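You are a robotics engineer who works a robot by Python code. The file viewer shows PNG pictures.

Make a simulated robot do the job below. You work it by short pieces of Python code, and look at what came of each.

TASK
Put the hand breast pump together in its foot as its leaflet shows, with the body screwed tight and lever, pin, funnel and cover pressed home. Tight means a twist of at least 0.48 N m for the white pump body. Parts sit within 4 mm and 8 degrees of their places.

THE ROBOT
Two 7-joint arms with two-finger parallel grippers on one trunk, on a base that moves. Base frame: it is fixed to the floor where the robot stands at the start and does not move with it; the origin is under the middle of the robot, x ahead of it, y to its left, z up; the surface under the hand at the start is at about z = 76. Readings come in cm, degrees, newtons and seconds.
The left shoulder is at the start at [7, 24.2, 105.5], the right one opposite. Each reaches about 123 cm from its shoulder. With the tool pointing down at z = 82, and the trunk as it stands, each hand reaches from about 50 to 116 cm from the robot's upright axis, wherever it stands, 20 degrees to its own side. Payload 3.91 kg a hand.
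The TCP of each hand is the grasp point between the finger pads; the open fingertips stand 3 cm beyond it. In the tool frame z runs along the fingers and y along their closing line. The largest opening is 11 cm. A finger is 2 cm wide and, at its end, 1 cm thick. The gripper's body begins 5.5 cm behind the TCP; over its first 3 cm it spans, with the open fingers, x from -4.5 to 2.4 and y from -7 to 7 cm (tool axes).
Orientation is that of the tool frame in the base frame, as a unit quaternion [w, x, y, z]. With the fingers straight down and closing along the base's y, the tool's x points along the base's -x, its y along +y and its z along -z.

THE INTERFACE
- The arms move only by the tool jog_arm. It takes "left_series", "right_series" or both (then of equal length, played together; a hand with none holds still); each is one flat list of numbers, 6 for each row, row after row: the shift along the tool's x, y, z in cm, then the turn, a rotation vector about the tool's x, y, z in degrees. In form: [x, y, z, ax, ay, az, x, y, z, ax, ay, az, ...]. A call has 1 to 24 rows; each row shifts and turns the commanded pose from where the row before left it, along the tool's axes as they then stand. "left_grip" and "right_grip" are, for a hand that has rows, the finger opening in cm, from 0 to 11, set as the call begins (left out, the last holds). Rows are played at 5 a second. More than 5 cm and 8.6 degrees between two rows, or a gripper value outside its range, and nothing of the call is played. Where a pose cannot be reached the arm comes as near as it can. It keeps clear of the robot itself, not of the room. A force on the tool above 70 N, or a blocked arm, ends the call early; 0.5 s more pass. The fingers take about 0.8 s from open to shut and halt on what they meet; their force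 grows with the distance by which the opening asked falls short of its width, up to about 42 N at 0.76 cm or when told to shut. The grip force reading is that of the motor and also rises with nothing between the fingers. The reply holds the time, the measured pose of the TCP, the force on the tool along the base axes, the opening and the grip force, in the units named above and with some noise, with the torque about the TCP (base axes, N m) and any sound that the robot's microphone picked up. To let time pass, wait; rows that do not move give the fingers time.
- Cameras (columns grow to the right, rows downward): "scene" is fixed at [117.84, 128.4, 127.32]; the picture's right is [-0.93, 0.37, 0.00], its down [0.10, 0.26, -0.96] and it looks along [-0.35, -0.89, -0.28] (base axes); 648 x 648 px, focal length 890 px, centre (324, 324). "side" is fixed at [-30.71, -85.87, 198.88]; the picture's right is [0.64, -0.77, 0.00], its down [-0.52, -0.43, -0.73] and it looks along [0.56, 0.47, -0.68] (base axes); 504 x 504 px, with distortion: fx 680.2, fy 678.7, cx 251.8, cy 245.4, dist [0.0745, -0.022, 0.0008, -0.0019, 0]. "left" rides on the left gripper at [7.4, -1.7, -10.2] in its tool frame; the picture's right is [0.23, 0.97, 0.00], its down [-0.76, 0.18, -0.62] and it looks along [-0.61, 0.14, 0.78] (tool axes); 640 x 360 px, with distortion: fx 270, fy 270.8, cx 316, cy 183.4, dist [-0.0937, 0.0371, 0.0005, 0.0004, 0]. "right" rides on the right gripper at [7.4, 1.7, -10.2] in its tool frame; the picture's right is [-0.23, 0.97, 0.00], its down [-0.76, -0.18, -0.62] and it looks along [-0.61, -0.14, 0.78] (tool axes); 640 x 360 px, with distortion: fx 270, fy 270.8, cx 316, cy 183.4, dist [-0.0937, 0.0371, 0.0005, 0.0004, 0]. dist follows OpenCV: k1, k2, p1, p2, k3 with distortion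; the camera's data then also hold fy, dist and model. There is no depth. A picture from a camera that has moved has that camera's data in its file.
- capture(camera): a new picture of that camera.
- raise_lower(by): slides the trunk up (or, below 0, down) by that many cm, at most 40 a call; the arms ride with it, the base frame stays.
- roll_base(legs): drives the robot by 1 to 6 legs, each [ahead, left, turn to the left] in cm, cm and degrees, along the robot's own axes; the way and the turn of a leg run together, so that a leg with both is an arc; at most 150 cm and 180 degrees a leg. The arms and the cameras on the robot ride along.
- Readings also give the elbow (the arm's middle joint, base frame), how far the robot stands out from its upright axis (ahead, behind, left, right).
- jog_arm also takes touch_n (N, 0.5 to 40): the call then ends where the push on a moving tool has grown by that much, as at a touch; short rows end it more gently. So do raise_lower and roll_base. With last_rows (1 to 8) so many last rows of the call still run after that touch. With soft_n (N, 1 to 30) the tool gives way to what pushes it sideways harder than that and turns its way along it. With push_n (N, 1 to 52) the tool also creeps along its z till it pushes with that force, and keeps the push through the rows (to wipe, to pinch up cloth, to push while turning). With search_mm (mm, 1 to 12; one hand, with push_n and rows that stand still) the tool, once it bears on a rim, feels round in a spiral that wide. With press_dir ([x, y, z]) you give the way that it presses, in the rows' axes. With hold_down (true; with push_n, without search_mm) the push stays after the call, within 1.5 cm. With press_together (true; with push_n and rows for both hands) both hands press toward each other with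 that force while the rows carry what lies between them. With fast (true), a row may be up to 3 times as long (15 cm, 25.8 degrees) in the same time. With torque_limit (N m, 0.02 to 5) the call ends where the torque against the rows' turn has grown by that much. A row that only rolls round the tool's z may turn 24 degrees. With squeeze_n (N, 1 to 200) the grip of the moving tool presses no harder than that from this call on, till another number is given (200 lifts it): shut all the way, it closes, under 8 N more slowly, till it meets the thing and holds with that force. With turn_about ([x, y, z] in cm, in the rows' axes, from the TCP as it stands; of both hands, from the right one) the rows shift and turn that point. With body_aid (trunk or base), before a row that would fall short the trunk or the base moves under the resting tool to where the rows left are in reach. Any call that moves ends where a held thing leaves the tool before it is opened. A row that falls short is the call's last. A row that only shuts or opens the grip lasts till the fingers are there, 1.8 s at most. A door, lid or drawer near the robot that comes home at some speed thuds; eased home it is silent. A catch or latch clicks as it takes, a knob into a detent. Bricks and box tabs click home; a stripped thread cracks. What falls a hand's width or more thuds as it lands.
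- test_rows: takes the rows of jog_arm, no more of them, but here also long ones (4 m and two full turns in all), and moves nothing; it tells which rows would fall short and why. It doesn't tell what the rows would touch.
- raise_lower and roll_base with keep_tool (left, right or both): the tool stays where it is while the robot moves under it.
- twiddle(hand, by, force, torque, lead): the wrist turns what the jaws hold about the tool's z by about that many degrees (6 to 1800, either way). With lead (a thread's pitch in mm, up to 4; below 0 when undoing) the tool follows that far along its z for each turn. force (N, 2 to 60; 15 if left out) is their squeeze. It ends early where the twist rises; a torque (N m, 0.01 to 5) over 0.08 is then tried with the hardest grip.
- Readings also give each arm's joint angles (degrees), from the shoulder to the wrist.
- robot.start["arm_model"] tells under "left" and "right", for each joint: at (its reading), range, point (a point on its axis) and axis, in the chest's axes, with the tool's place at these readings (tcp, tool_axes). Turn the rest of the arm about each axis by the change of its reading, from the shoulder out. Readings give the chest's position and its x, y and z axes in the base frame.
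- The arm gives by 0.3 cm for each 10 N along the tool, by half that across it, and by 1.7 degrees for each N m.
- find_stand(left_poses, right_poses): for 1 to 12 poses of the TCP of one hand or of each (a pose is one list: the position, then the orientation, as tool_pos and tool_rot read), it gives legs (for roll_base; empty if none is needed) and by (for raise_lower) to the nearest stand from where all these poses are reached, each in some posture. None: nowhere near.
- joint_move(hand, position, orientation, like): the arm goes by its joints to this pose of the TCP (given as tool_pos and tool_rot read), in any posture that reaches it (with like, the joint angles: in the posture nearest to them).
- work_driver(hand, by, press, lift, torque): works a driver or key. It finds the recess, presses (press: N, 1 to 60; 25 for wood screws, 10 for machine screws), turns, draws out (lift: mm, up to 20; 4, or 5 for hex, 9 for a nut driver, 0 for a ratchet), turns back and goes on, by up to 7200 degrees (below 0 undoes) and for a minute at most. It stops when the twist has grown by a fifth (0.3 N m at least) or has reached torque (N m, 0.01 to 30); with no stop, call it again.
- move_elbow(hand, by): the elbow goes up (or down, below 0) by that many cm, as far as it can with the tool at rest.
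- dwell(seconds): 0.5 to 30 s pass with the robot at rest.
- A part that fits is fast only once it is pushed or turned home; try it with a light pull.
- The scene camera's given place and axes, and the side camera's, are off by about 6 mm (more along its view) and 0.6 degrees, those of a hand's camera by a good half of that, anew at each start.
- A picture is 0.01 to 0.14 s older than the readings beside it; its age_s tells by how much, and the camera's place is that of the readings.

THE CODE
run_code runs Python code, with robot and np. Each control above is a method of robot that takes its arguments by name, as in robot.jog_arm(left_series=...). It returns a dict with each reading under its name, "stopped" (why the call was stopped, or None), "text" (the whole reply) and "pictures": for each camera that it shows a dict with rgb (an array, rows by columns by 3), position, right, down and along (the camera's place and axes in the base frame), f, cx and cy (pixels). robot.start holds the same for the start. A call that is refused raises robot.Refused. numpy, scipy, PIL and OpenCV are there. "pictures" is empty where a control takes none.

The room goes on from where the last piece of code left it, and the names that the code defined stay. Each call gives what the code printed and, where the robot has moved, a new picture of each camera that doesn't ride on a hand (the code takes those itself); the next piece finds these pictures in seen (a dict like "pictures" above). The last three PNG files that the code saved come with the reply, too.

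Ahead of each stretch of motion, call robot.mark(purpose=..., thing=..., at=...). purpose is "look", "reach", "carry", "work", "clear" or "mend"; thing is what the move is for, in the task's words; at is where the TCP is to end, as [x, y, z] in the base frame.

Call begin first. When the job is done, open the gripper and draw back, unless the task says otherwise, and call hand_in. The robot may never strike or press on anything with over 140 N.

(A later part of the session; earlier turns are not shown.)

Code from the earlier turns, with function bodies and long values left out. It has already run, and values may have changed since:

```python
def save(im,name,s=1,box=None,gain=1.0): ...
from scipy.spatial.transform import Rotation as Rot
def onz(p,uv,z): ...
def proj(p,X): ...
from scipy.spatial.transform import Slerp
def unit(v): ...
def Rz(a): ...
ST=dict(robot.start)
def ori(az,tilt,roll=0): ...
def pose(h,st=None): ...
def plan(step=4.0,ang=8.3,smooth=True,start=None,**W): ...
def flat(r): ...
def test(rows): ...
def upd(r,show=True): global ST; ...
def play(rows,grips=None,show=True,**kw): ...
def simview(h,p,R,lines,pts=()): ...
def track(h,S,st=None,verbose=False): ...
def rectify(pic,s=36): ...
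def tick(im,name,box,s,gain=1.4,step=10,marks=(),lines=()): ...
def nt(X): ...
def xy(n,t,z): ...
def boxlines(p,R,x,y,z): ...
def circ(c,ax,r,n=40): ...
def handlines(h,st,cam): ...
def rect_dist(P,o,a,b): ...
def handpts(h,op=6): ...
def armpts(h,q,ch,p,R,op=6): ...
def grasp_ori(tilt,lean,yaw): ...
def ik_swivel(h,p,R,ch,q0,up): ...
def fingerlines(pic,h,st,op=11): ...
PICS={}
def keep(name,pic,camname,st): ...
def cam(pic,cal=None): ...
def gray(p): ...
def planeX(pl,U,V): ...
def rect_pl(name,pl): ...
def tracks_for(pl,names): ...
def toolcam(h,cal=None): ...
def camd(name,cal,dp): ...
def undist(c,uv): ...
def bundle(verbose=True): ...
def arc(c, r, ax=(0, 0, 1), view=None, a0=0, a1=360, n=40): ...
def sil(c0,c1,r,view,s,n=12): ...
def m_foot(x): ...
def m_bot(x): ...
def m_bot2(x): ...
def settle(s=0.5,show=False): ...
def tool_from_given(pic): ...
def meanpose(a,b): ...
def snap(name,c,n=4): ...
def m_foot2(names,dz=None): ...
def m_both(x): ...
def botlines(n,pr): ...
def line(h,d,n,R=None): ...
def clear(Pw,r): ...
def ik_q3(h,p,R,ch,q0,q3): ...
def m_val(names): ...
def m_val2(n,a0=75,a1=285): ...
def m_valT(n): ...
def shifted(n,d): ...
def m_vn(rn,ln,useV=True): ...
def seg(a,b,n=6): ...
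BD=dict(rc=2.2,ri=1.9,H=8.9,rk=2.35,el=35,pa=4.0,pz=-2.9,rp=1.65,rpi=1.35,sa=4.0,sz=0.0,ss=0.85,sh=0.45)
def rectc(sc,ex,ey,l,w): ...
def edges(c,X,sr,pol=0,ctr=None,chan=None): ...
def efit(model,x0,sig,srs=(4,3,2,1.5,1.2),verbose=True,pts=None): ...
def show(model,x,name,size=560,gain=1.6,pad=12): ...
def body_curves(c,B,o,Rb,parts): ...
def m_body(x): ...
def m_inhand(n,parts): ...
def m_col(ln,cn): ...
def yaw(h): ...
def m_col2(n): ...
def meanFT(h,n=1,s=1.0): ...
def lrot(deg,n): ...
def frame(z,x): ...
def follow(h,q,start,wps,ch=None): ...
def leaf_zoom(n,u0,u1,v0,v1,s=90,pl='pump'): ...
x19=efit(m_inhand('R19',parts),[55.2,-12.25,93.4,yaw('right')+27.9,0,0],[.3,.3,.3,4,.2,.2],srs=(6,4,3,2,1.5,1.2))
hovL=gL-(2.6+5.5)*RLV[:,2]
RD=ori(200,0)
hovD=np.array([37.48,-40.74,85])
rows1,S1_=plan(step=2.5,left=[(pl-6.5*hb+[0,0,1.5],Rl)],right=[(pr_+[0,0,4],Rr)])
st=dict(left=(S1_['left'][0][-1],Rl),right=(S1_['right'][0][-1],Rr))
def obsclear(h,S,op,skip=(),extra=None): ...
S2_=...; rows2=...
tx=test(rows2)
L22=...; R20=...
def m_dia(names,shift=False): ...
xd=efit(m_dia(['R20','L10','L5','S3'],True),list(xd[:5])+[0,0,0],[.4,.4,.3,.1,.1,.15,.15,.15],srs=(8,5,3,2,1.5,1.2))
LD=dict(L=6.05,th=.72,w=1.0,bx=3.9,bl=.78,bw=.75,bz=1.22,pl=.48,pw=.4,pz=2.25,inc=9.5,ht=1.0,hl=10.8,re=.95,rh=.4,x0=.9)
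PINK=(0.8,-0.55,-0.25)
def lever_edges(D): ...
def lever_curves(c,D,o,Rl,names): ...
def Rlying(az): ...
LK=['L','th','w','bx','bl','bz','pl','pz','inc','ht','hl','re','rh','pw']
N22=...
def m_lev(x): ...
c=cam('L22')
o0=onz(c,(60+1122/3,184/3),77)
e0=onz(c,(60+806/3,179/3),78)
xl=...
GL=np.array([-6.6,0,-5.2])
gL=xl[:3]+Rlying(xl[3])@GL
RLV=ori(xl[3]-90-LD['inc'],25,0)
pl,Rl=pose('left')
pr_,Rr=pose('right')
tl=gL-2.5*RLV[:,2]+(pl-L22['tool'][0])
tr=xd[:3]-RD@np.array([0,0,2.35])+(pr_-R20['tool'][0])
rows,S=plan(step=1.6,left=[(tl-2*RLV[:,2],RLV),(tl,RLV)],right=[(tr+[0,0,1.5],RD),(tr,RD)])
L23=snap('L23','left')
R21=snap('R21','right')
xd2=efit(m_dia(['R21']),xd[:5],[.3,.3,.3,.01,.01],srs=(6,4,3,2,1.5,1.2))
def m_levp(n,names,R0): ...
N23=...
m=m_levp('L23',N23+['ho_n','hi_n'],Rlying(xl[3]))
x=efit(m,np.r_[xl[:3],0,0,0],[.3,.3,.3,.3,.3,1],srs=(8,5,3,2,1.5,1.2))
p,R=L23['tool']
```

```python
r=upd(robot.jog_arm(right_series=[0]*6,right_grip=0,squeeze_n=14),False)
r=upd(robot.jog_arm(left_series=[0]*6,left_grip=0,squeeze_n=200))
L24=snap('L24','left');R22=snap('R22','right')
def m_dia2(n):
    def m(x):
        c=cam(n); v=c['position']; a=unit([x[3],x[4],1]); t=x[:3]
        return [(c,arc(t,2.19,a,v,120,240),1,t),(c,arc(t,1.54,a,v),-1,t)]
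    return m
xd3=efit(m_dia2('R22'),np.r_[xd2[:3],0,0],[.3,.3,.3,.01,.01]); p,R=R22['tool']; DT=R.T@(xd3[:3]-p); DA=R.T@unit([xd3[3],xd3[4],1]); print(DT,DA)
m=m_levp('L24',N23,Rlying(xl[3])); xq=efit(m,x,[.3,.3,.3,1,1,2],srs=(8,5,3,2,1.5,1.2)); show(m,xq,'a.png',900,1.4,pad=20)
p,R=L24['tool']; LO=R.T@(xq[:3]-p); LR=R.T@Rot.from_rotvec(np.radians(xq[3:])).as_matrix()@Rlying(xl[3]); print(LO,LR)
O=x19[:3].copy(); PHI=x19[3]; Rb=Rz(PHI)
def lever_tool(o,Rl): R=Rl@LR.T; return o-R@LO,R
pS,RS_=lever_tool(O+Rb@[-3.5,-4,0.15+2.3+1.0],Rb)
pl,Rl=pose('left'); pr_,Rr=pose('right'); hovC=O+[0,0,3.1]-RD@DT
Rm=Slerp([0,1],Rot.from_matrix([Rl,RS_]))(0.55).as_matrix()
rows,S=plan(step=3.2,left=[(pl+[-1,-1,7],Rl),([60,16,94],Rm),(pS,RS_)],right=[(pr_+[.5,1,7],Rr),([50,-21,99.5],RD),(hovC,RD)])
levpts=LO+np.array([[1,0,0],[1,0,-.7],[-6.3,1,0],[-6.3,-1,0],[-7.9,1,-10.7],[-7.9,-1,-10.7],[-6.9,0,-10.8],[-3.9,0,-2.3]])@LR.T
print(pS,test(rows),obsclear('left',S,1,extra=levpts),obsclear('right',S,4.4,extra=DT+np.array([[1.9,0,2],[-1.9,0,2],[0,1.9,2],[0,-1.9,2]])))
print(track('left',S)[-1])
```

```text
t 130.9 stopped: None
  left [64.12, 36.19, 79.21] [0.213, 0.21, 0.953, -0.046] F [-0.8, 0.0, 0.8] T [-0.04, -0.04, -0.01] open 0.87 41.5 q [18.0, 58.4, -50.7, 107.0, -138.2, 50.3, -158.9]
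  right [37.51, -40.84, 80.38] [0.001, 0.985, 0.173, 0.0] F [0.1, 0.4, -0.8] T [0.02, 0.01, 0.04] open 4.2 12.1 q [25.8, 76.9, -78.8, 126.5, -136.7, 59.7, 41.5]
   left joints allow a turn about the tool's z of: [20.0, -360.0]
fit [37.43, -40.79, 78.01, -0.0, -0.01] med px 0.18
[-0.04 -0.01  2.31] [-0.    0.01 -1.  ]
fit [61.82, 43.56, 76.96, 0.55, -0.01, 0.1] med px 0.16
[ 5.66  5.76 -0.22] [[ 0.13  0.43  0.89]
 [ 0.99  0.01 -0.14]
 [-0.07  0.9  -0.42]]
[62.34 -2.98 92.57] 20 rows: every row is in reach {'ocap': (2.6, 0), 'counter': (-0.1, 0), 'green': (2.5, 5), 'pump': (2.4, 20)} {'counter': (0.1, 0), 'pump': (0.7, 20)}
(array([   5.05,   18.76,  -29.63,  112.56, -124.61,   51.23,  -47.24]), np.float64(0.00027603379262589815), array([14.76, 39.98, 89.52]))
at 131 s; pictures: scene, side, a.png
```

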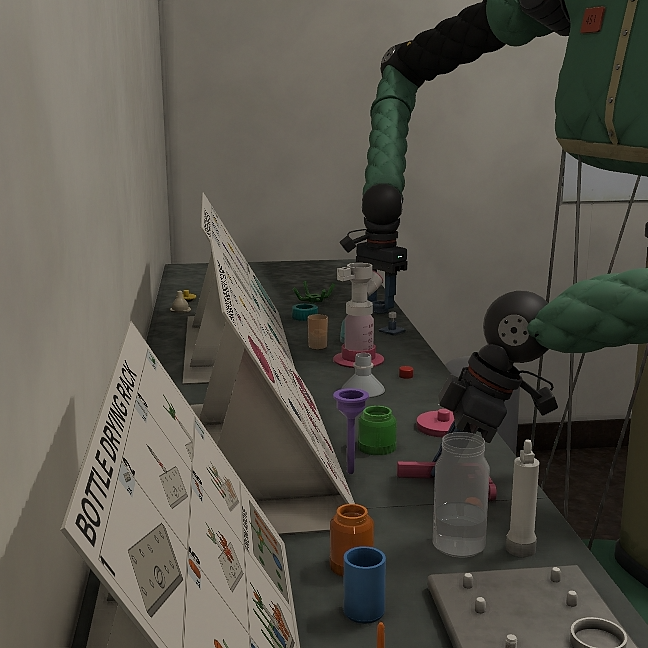

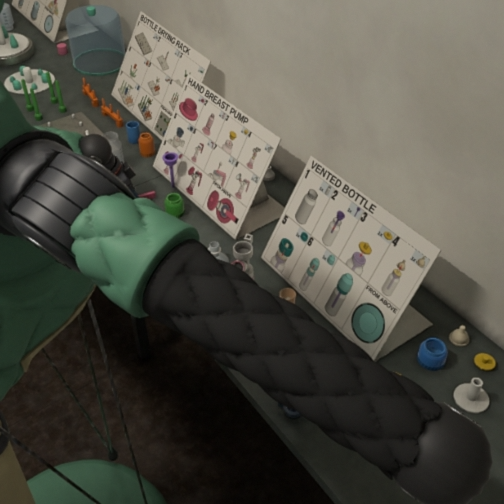

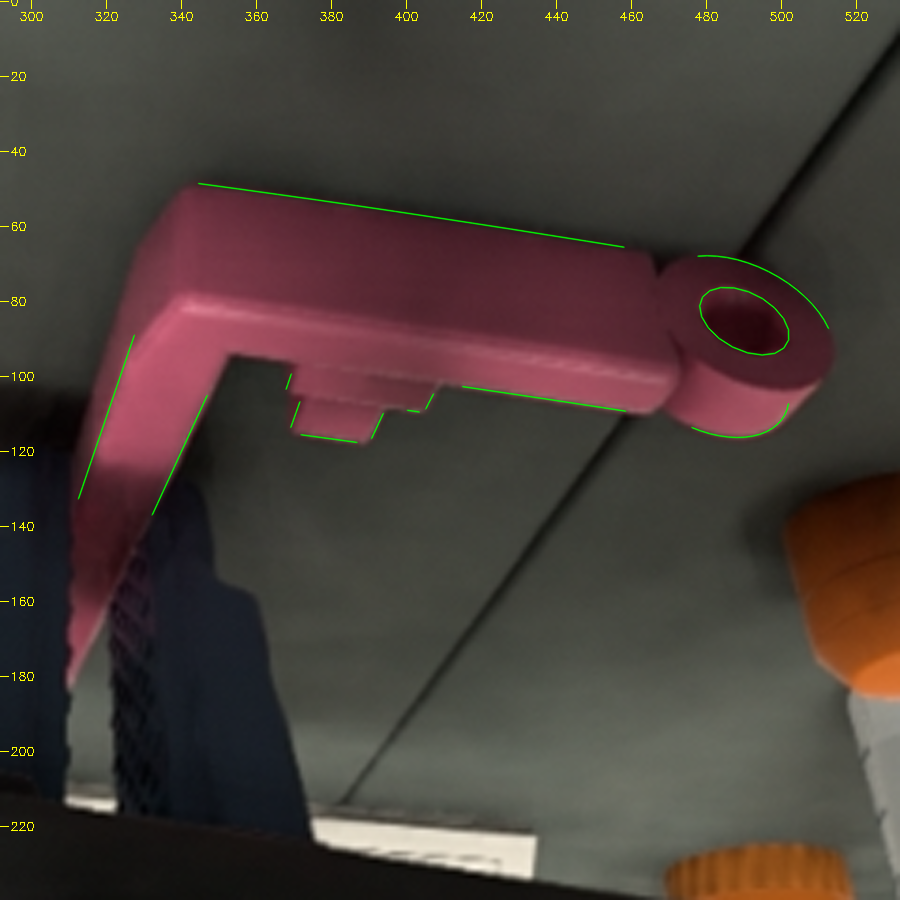

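```python
robot.mark(purpose='carry',thing='blue diaphragm into the body (lever follows)',at=[float(v) for v in hovC])
play(rows); settle(); print(hovC,pS)
L25=snap('L25','left');R23=snap('R23','right');C17=snap('C17','scene');S11=snap('S11','side')
tick(L25,'l.png',(280,0,640,200),4,1.4); tick(R23,'r.png',(200,0,440,200),4,1.8)
save(np.hstack([tick(S11,None,(205,205,285,305),8,1.4),tick(C17,None,(310,225,390,325),8,1.7)]),'a.png')
```

```text
t 135.4 stopped: None
  left [62.12, -3.15, 92.65] [0.253, 0.67, -0.512, 0.474] F [-0.8, -0.2, 0.2] T [0.01, 0.0, 0.02] open 0.87 42.2 q [4.7, 19.8, -30.2, 114.2, -125.1, 50.3, -46.3]
  right [55.03, -12.2, 98.83] [0.001, 0.985, 0.173, -0.001] F [-0.6, 0.7, 0.1] T [-0.04, 0.0, -0.01] open 4.2 12.0 q [48.1, 44.2, -71.3, 126.3, -121.1, 96.9, 55.3]
   left joints allow a turn about the tool's z of: [200.0, -110.0] | right joints allow a turn about the tool's z of: [130.0, -240.0]
[ 55.2  -12.27  98.85] [62.34 -2.98 92.57]
at 136 s; pictures: scene, side, l.png, r.png, a.png
```

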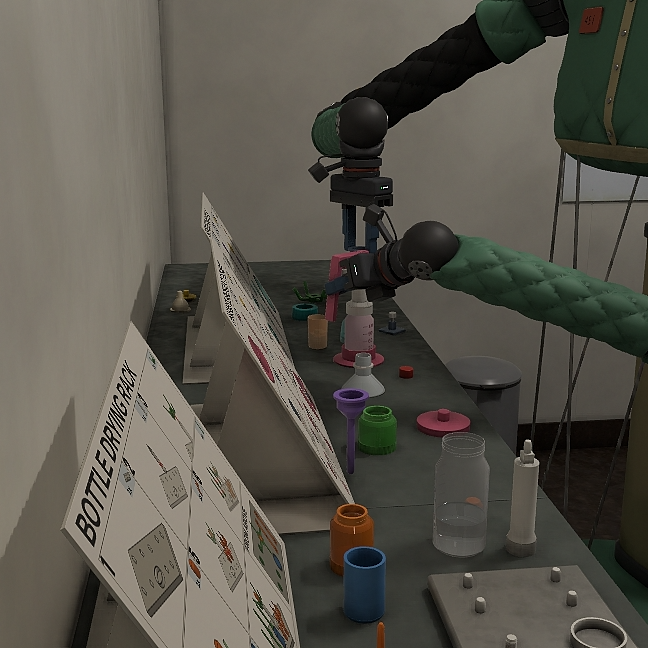

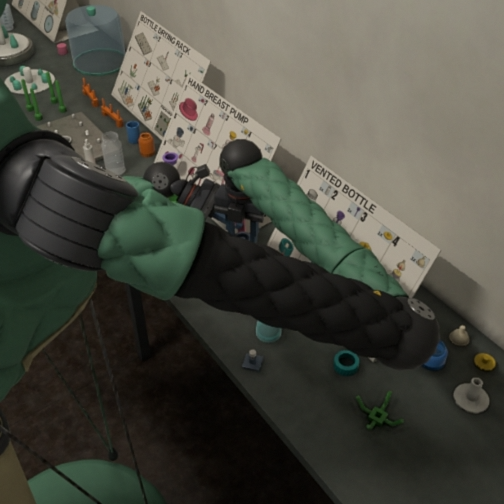

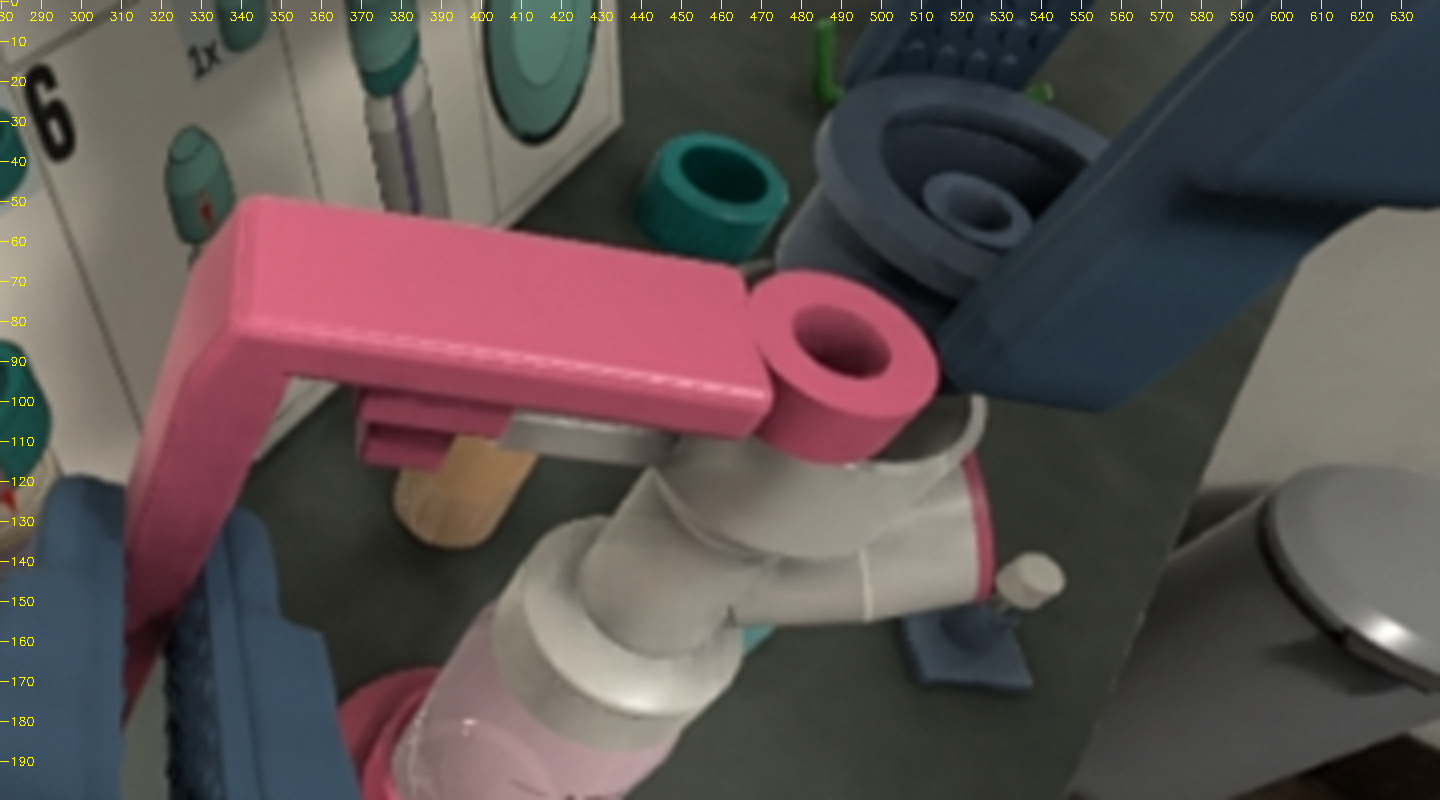

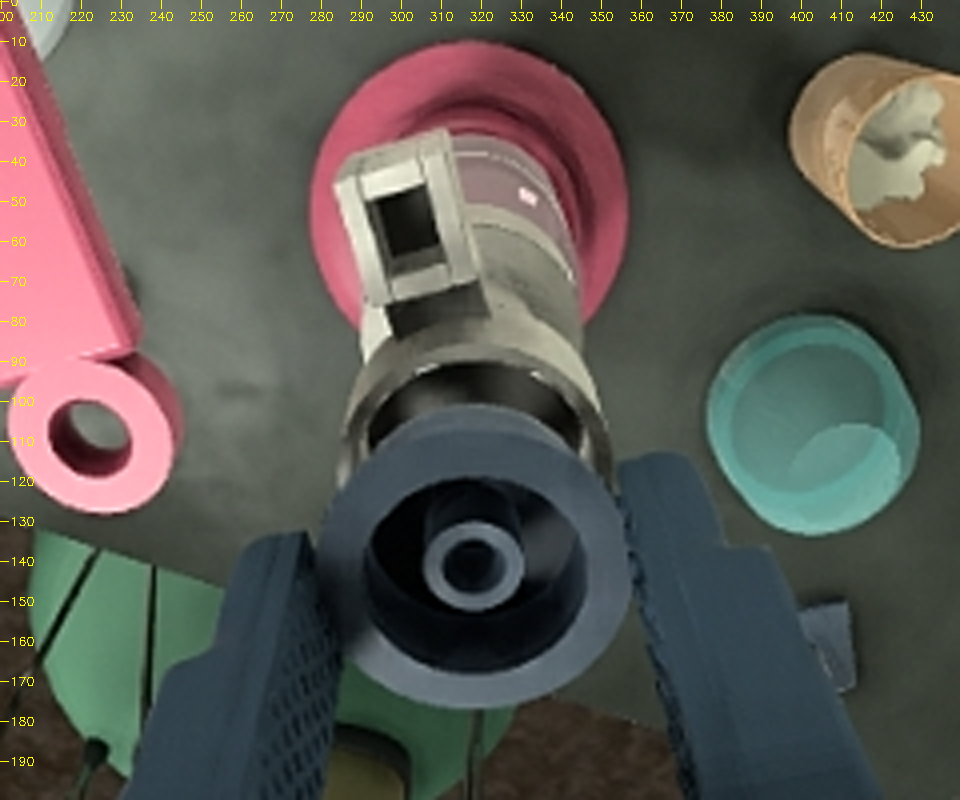

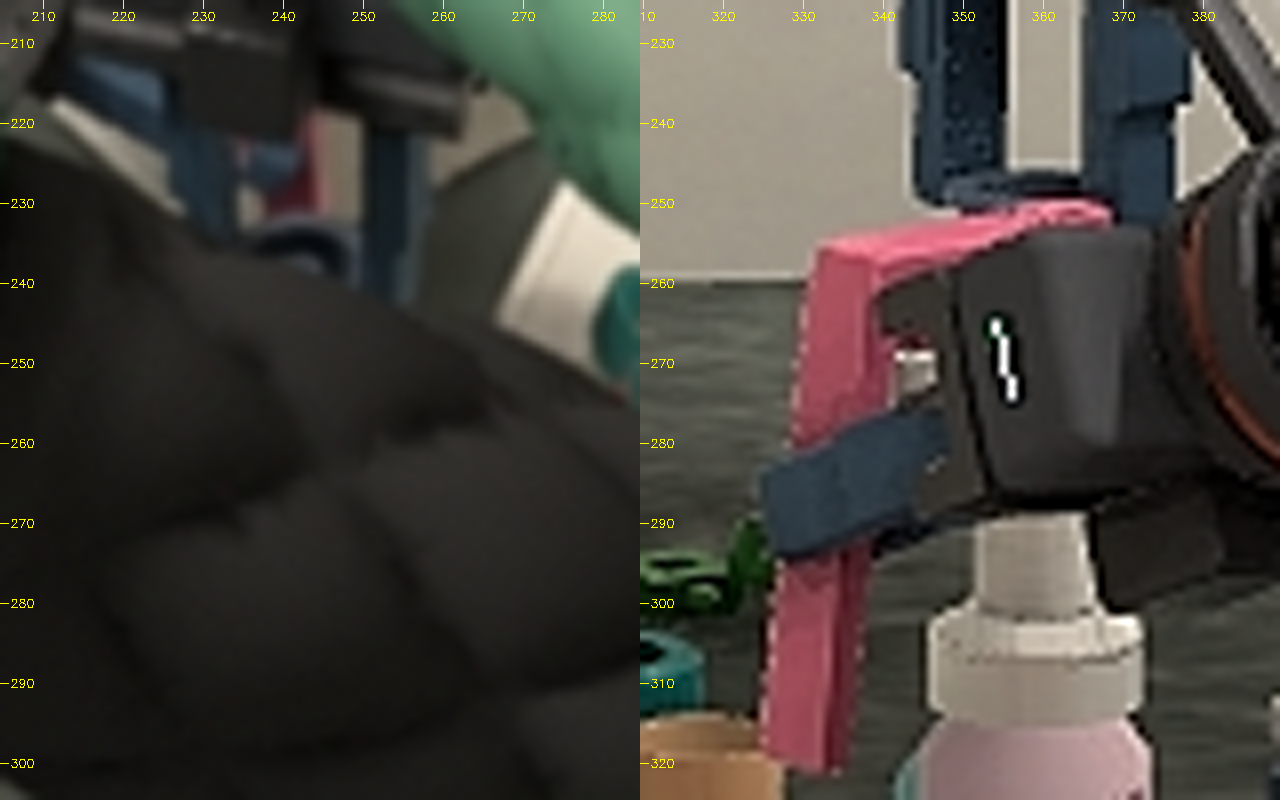

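```python
import inspect
print(BD, LD)
tick(PICS['R23'],'a.png',(170,120,470,360),4)
```

```text
{'rc': np.float64(2.218779905837841), 'ri': np.float64(1.9585293093787521), 'H': np.float64(8.601392669062028), 'rk': np.float64(2.372453949165892), 'el': np.float64(29.204744679414507), 'pa': np.float64(3.6905710591294927), 'pz': np.float64(-2.855792985245366), 'rp': np.float64(1.6692760363408814), 'rpi': np.float64(1.4126773468845093), 'sa': np.float64(3.9430914450678807), 'sz': np.float64(0.25884336368365746), 'ss': 0.85, 'sh': 0.45, 'sl': np.float64(0.8675284279780343), 'sw': np.float64(0.7887864732030083), 'hl': np.float64(0.5443445261686923), 'hw': np.float64(0.4424707498230446)} {'L': np.float64(6.3299459609155235), 'th': np.float64(0.6817290858721962), 'w': np.float64(0.8750814017468954), 'bx': np.float64(3.8987655899026104), 'bl': np.float64(0.7852408888502701), 'bw': 0.75, 'bz': np.float64(1.2682936733590362), 'pl': np.float64(0.4953900910304579), 'pw': np.float64(0.3791271609550704), 'pz': np.float64(2.3001006113745883), 'inc': np.float64(8.281596930113615), 'ht': np.float64(0.979658408076414), 'hl': np.float64(10.780801573821227), 're': np.float64(0.9848232119459611), 'rh': np.float64(0.4937629819214587), 'x0': 0.9}
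at 136 s; pictures: a.png
```

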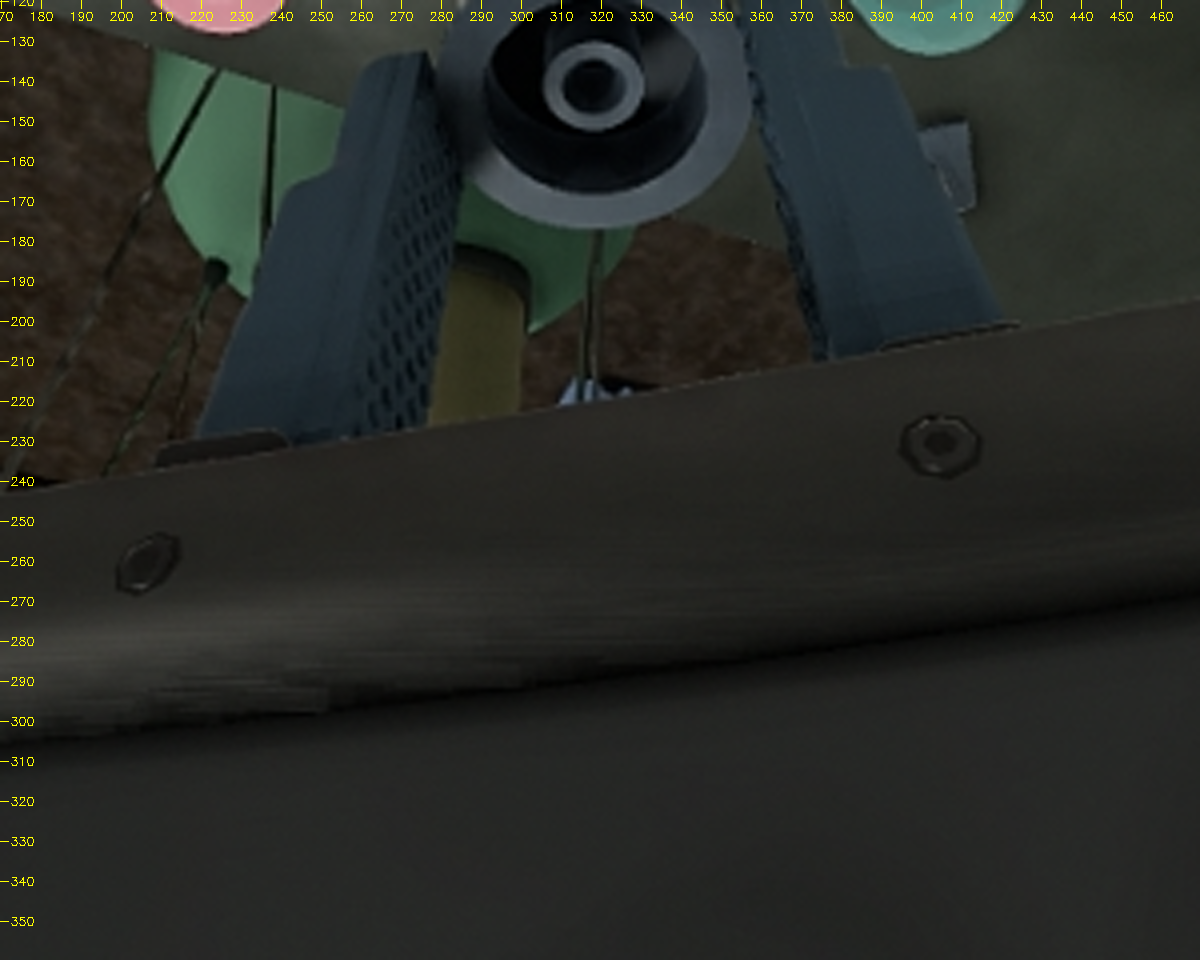

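```python
p,R=pose('right'); dt=p+R@DT
mb=m_inhand('R23',[('cup',-60,60),('cupin',-55,55),'sock','hole']); xb0=np.r_[O,PHI,0,0]
md=m_dia2('R23'); xd0=np.r_[dt,0,0]
L=[proj(m[0],m[1]) for m in mb(xb0)+md(xd0)]
tick(PICS['R23'],'a.png',(200,0,420,190),5,1.8,lines=L)
tick(PICS['R23'],'b.png',(200,0,420,190),5,1.8)
tick(PICS['L25'],'c.png',(0,0,640,360),2,1.6,step=40)
print(dt,O,PHI)
```

```text
[ 55.04 -12.16  96.47] [ 55.16 -12.28  93.44] 200.09596276682623
at 136 s; pictures: a.png, b.png, c.png
```

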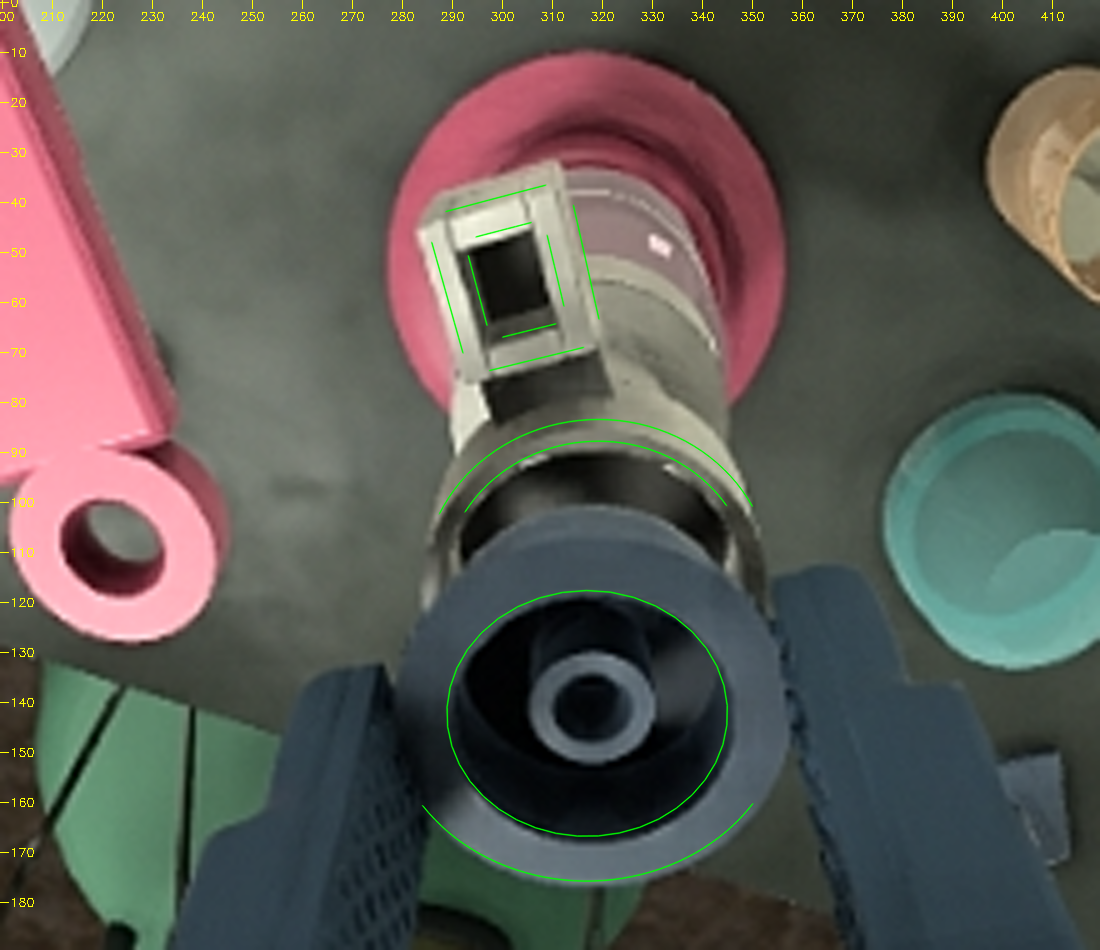

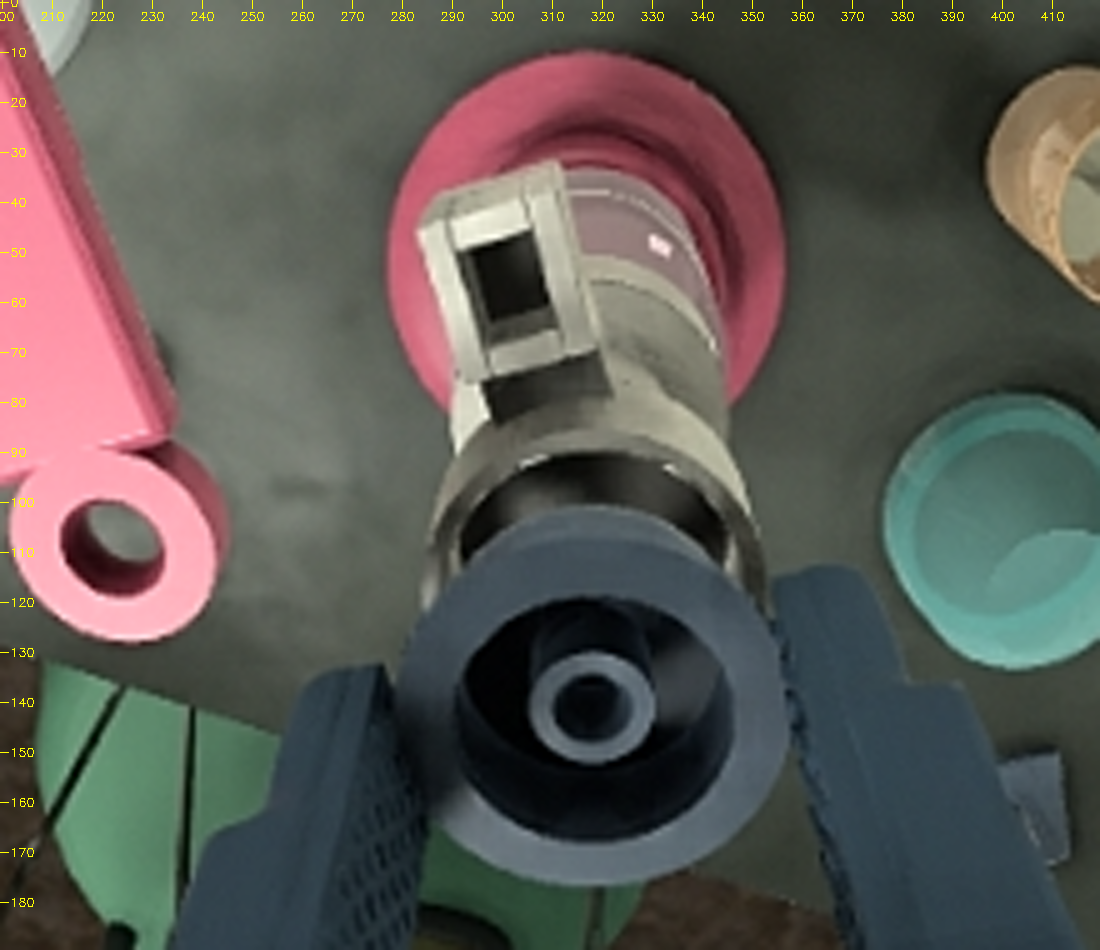

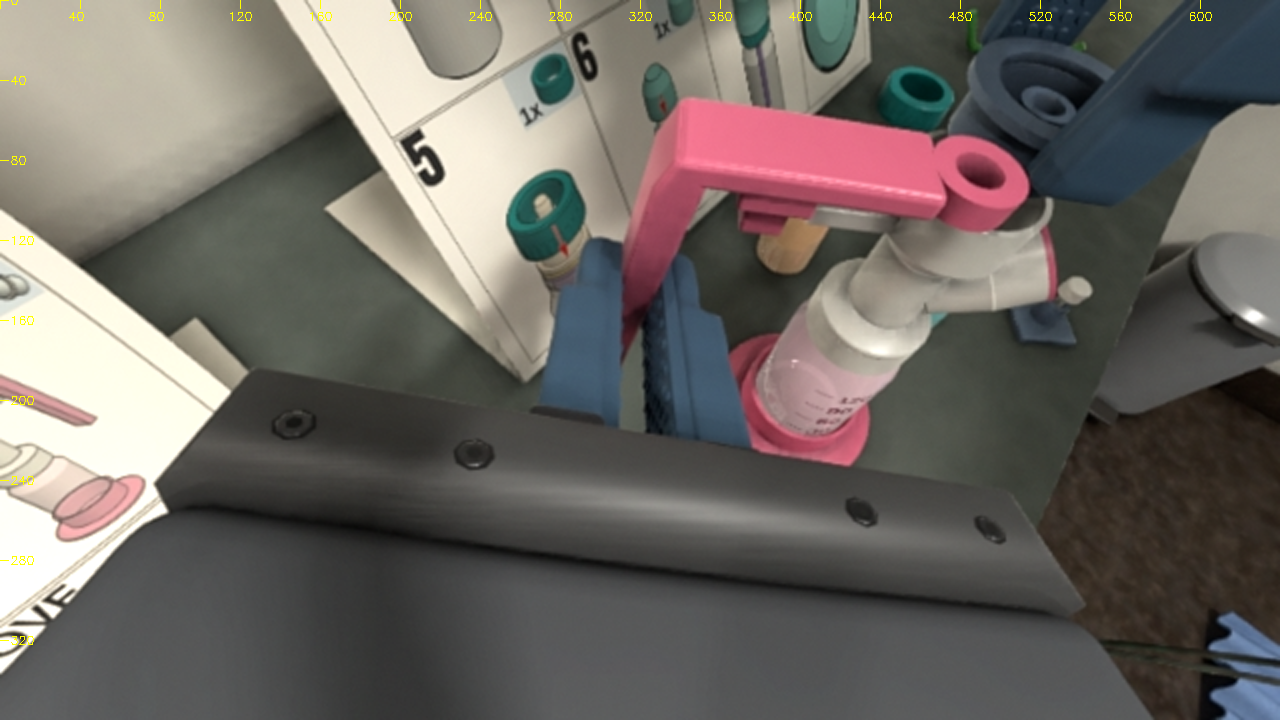

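```python
def m_cup2(n,parts):
    def m(x):
        B=dict(BD); B['sz']=x[4]; B['sa']=x[5]
        return body_curves(cam(n),B,x[:3],Rz(x[3]),parts)
    return m
mb=m_cup2('R23',[('cup',45,90),('cup',-90,-45),('cupin',-60,60),'sock'])
xb=efit(mb,np.r_[O,PHI,0.15,3.94],[.3,.3,.1,3,.2,.1])
md=m_dia2('R23'); xd=efit(md,np.r_[dt,0,0],[.2,.2,.1,.02,.02])
L=[proj(m[0],m[1]) for m in mb(xb)+md(xd)]
tick(PICS['R23'],'a.png',(260,20,380,190),6,1.8,lines=L)
ml=m_cup2('L25',[('cup',-20,150),'colsil','colbot',('port',60,200)])
L=[proj(m[0],m[1]) for m in ml(xb)]+[proj(cam('L25'),arc(xd[:3],2.19)),proj(cam('L25'),arc(xd[:3],1.54))]
tick(PICS['L25'],'b.png',(360,0,580,200),5,1.4,lines=L)
print(xb[:3]-xd[:3], R.T@(xd[:3]-p))
```

```text
fit [55.09, -12.3, 93.58, 201.16, 0.25, 3.96] med px 0.17
fit [55.01, -12.23, 96.55, 0.0, -0.01] med px 0.13
[ 0.08 -0.07 -2.97] [-0.09  0.05  2.23]
at 136 s; pictures: a.png, b.png
```

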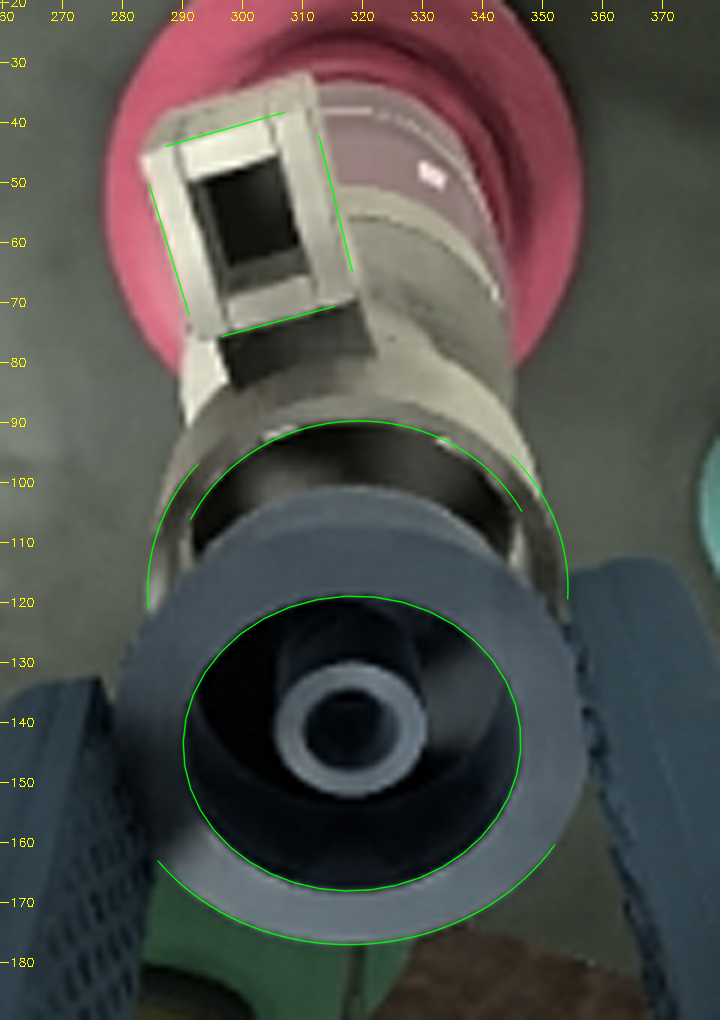

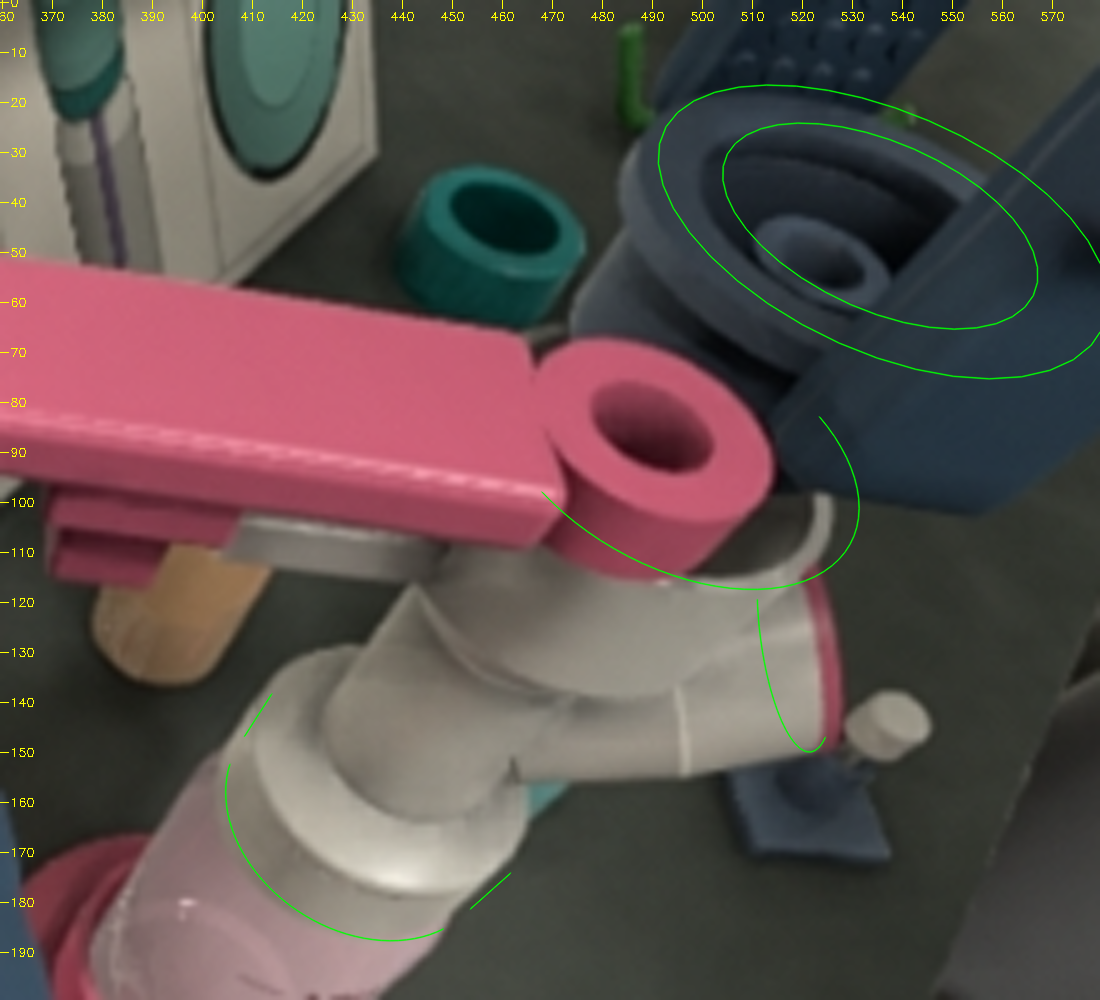

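```python
p,R=pose('right'); print(p)
robot.mark(purpose='carry',thing='diaphragm',at=[p[0]+.07,p[1]-.07,p[2]-2.3])
rows=[np.r_[R.T@np.array([.07,-.07,-.5]),0,0,0]]+[np.r_[R.T@np.array([0,0,-.45]),0,0,0]]*4
r=upd(robot.jog_arm(right_series=flat(rows),touch_n=3.0))
snap('R24','right'); snap('L26','left')
tick(PICS['R24'],'a.png',(240,20,400,190),5,1.8)
tick(PICS['L26'],'b.png',(400,0,600,180),5,1.4)
```

```text
[ 55.07 -12.15  98.78]
t 137.2 stopped: None
  left [62.2, -3.07, 92.72] [0.255, 0.669, -0.514, 0.473] F [-1.2, 1.1, -0.4] T [0.02, 0.0, 0.03] open 0.87 41.9 q [4.9, 19.9, -30.2, 114.2, -124.8, 50.6, -46.4]
  right [55.12, -12.39, 96.61] [0.0, 0.985, 0.173, 0.001] F [-0.2, 0.0, -0.4] T [-0.02, 0.0, -0.02] open 4.2 12.3 q [46.8, 44.3, -72.2, 125.0, -122.9, 95.1, 54.4]
   right joints allow a turn about the tool's z of: [130.0, -240.0]
at 137 s; pictures: scene, side, a.png, b.png
```

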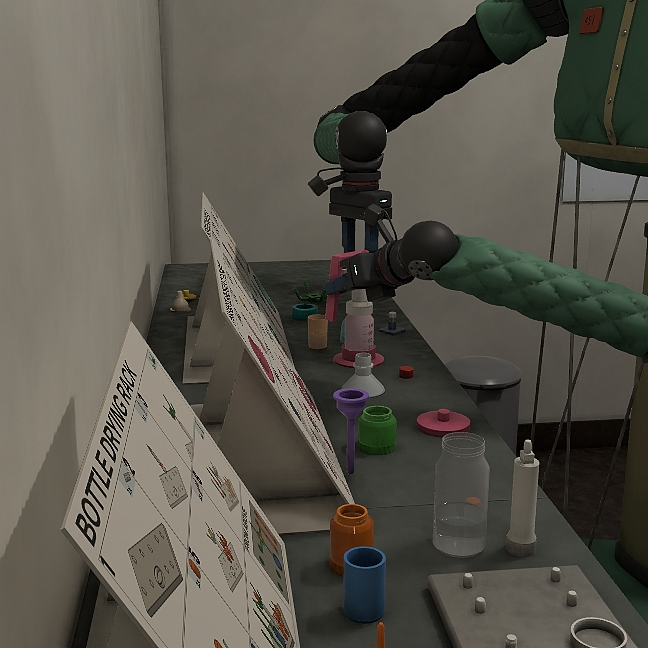

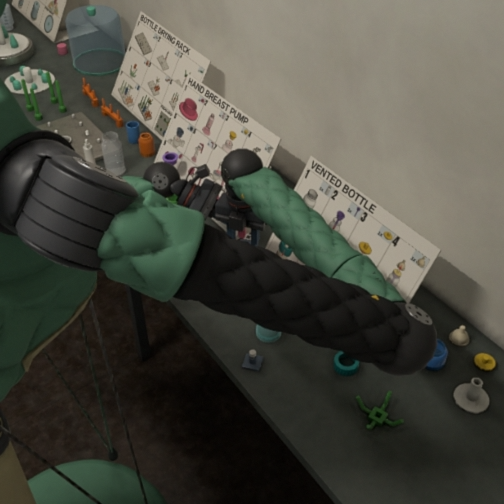

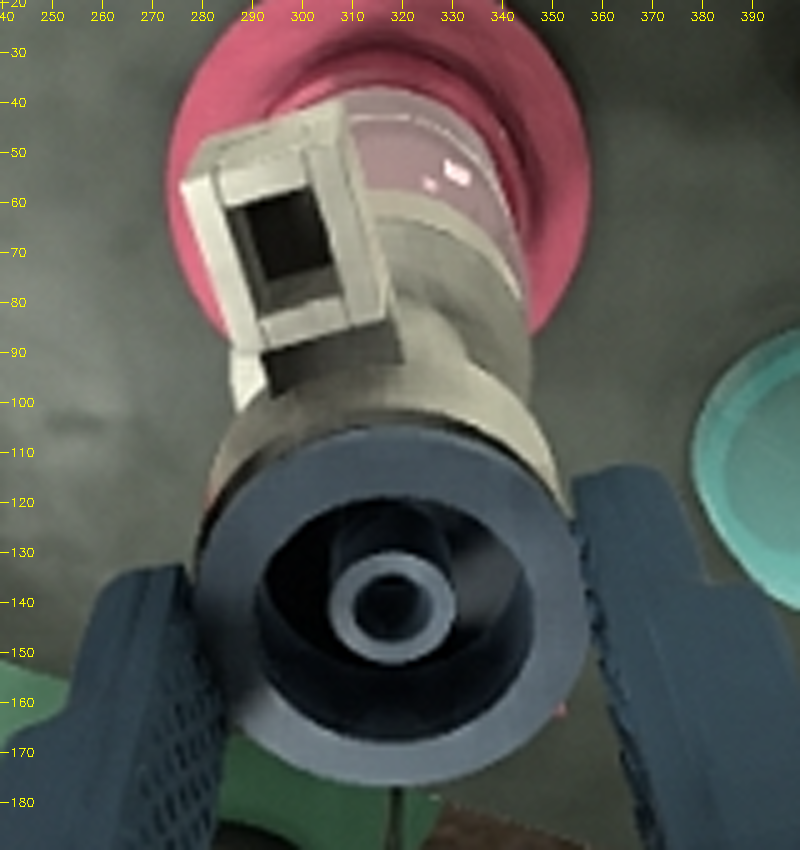

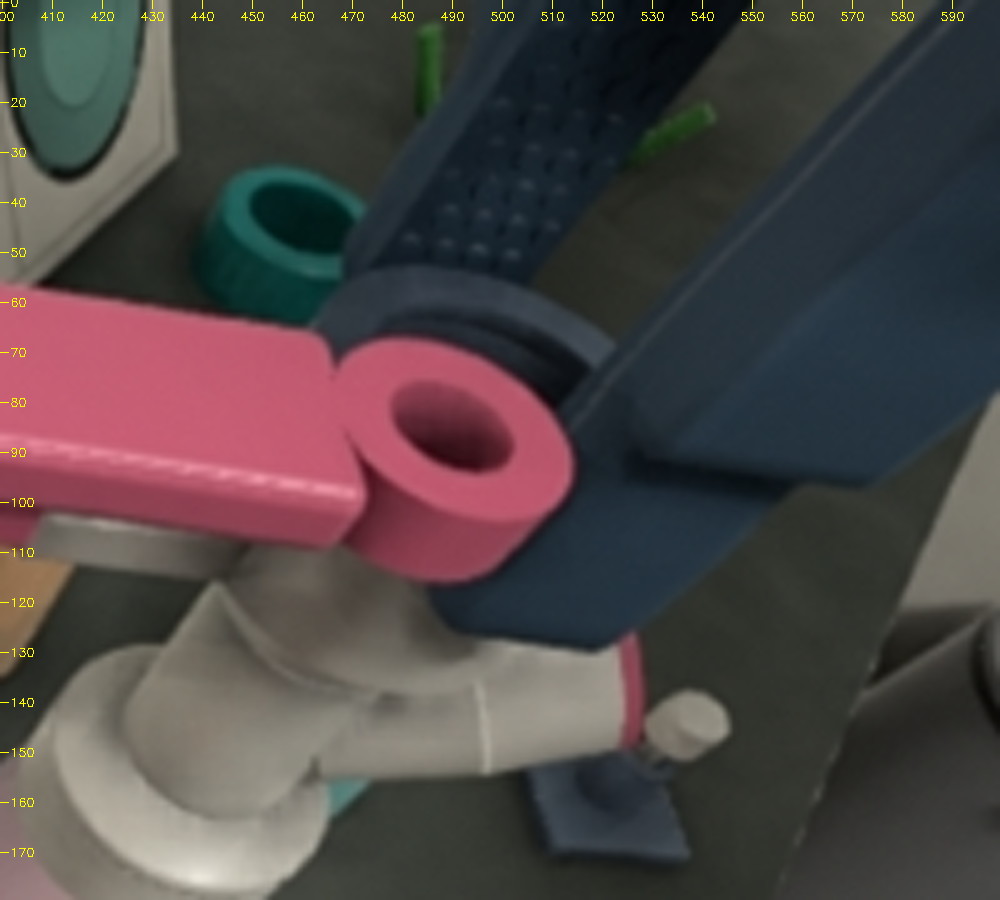

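```python
p,R=pose('right')
robot.mark(purpose='reach',thing='white pump body (to steady it)',at=[p[0]+.02,p[1]+.06,94.6])
rows=[np.zeros(6)]+[np.r_[R.T@np.array([.01,.03,-1.0]),0,0,0]]*2
r=upd(robot.jog_arm(right_series=flat(rows),right_grip=5.5,touch_n=5.0))
snap('R25','right'); snap('L27','left')
tick(PICS['R25'],'a.png',(240,40,400,230),5,1.8)
tick(PICS['L27'],'b.png',(400,0,600,180),5,1.4)
```

```text
t 138.8 stopped: None
  left [62.19, -3.07, 92.73] [0.255, 0.669, -0.514, 0.473] F [0.0, 0.3, 0.4] T [0.0, 0.02, -0.01] open 0.87 42.0 q [4.9, 19.9, -30.2, 114.2, -124.8, 50.6, -46.4]
  right [55.13, -12.32, 94.47] [-0.001, 0.985, 0.173, 0.0] F [0.2, -0.2, -0.4] T [0.0, 0.01, 0.03] open 5.51 0.1 q [45.7, 44.1, -72.9, 123.7, -124.4, 93.7, 53.7]
   right joints allow a turn about the tool's z of: [140.0, -240.0]
at 139 s; pictures: scene, side, a.png, b.png
```

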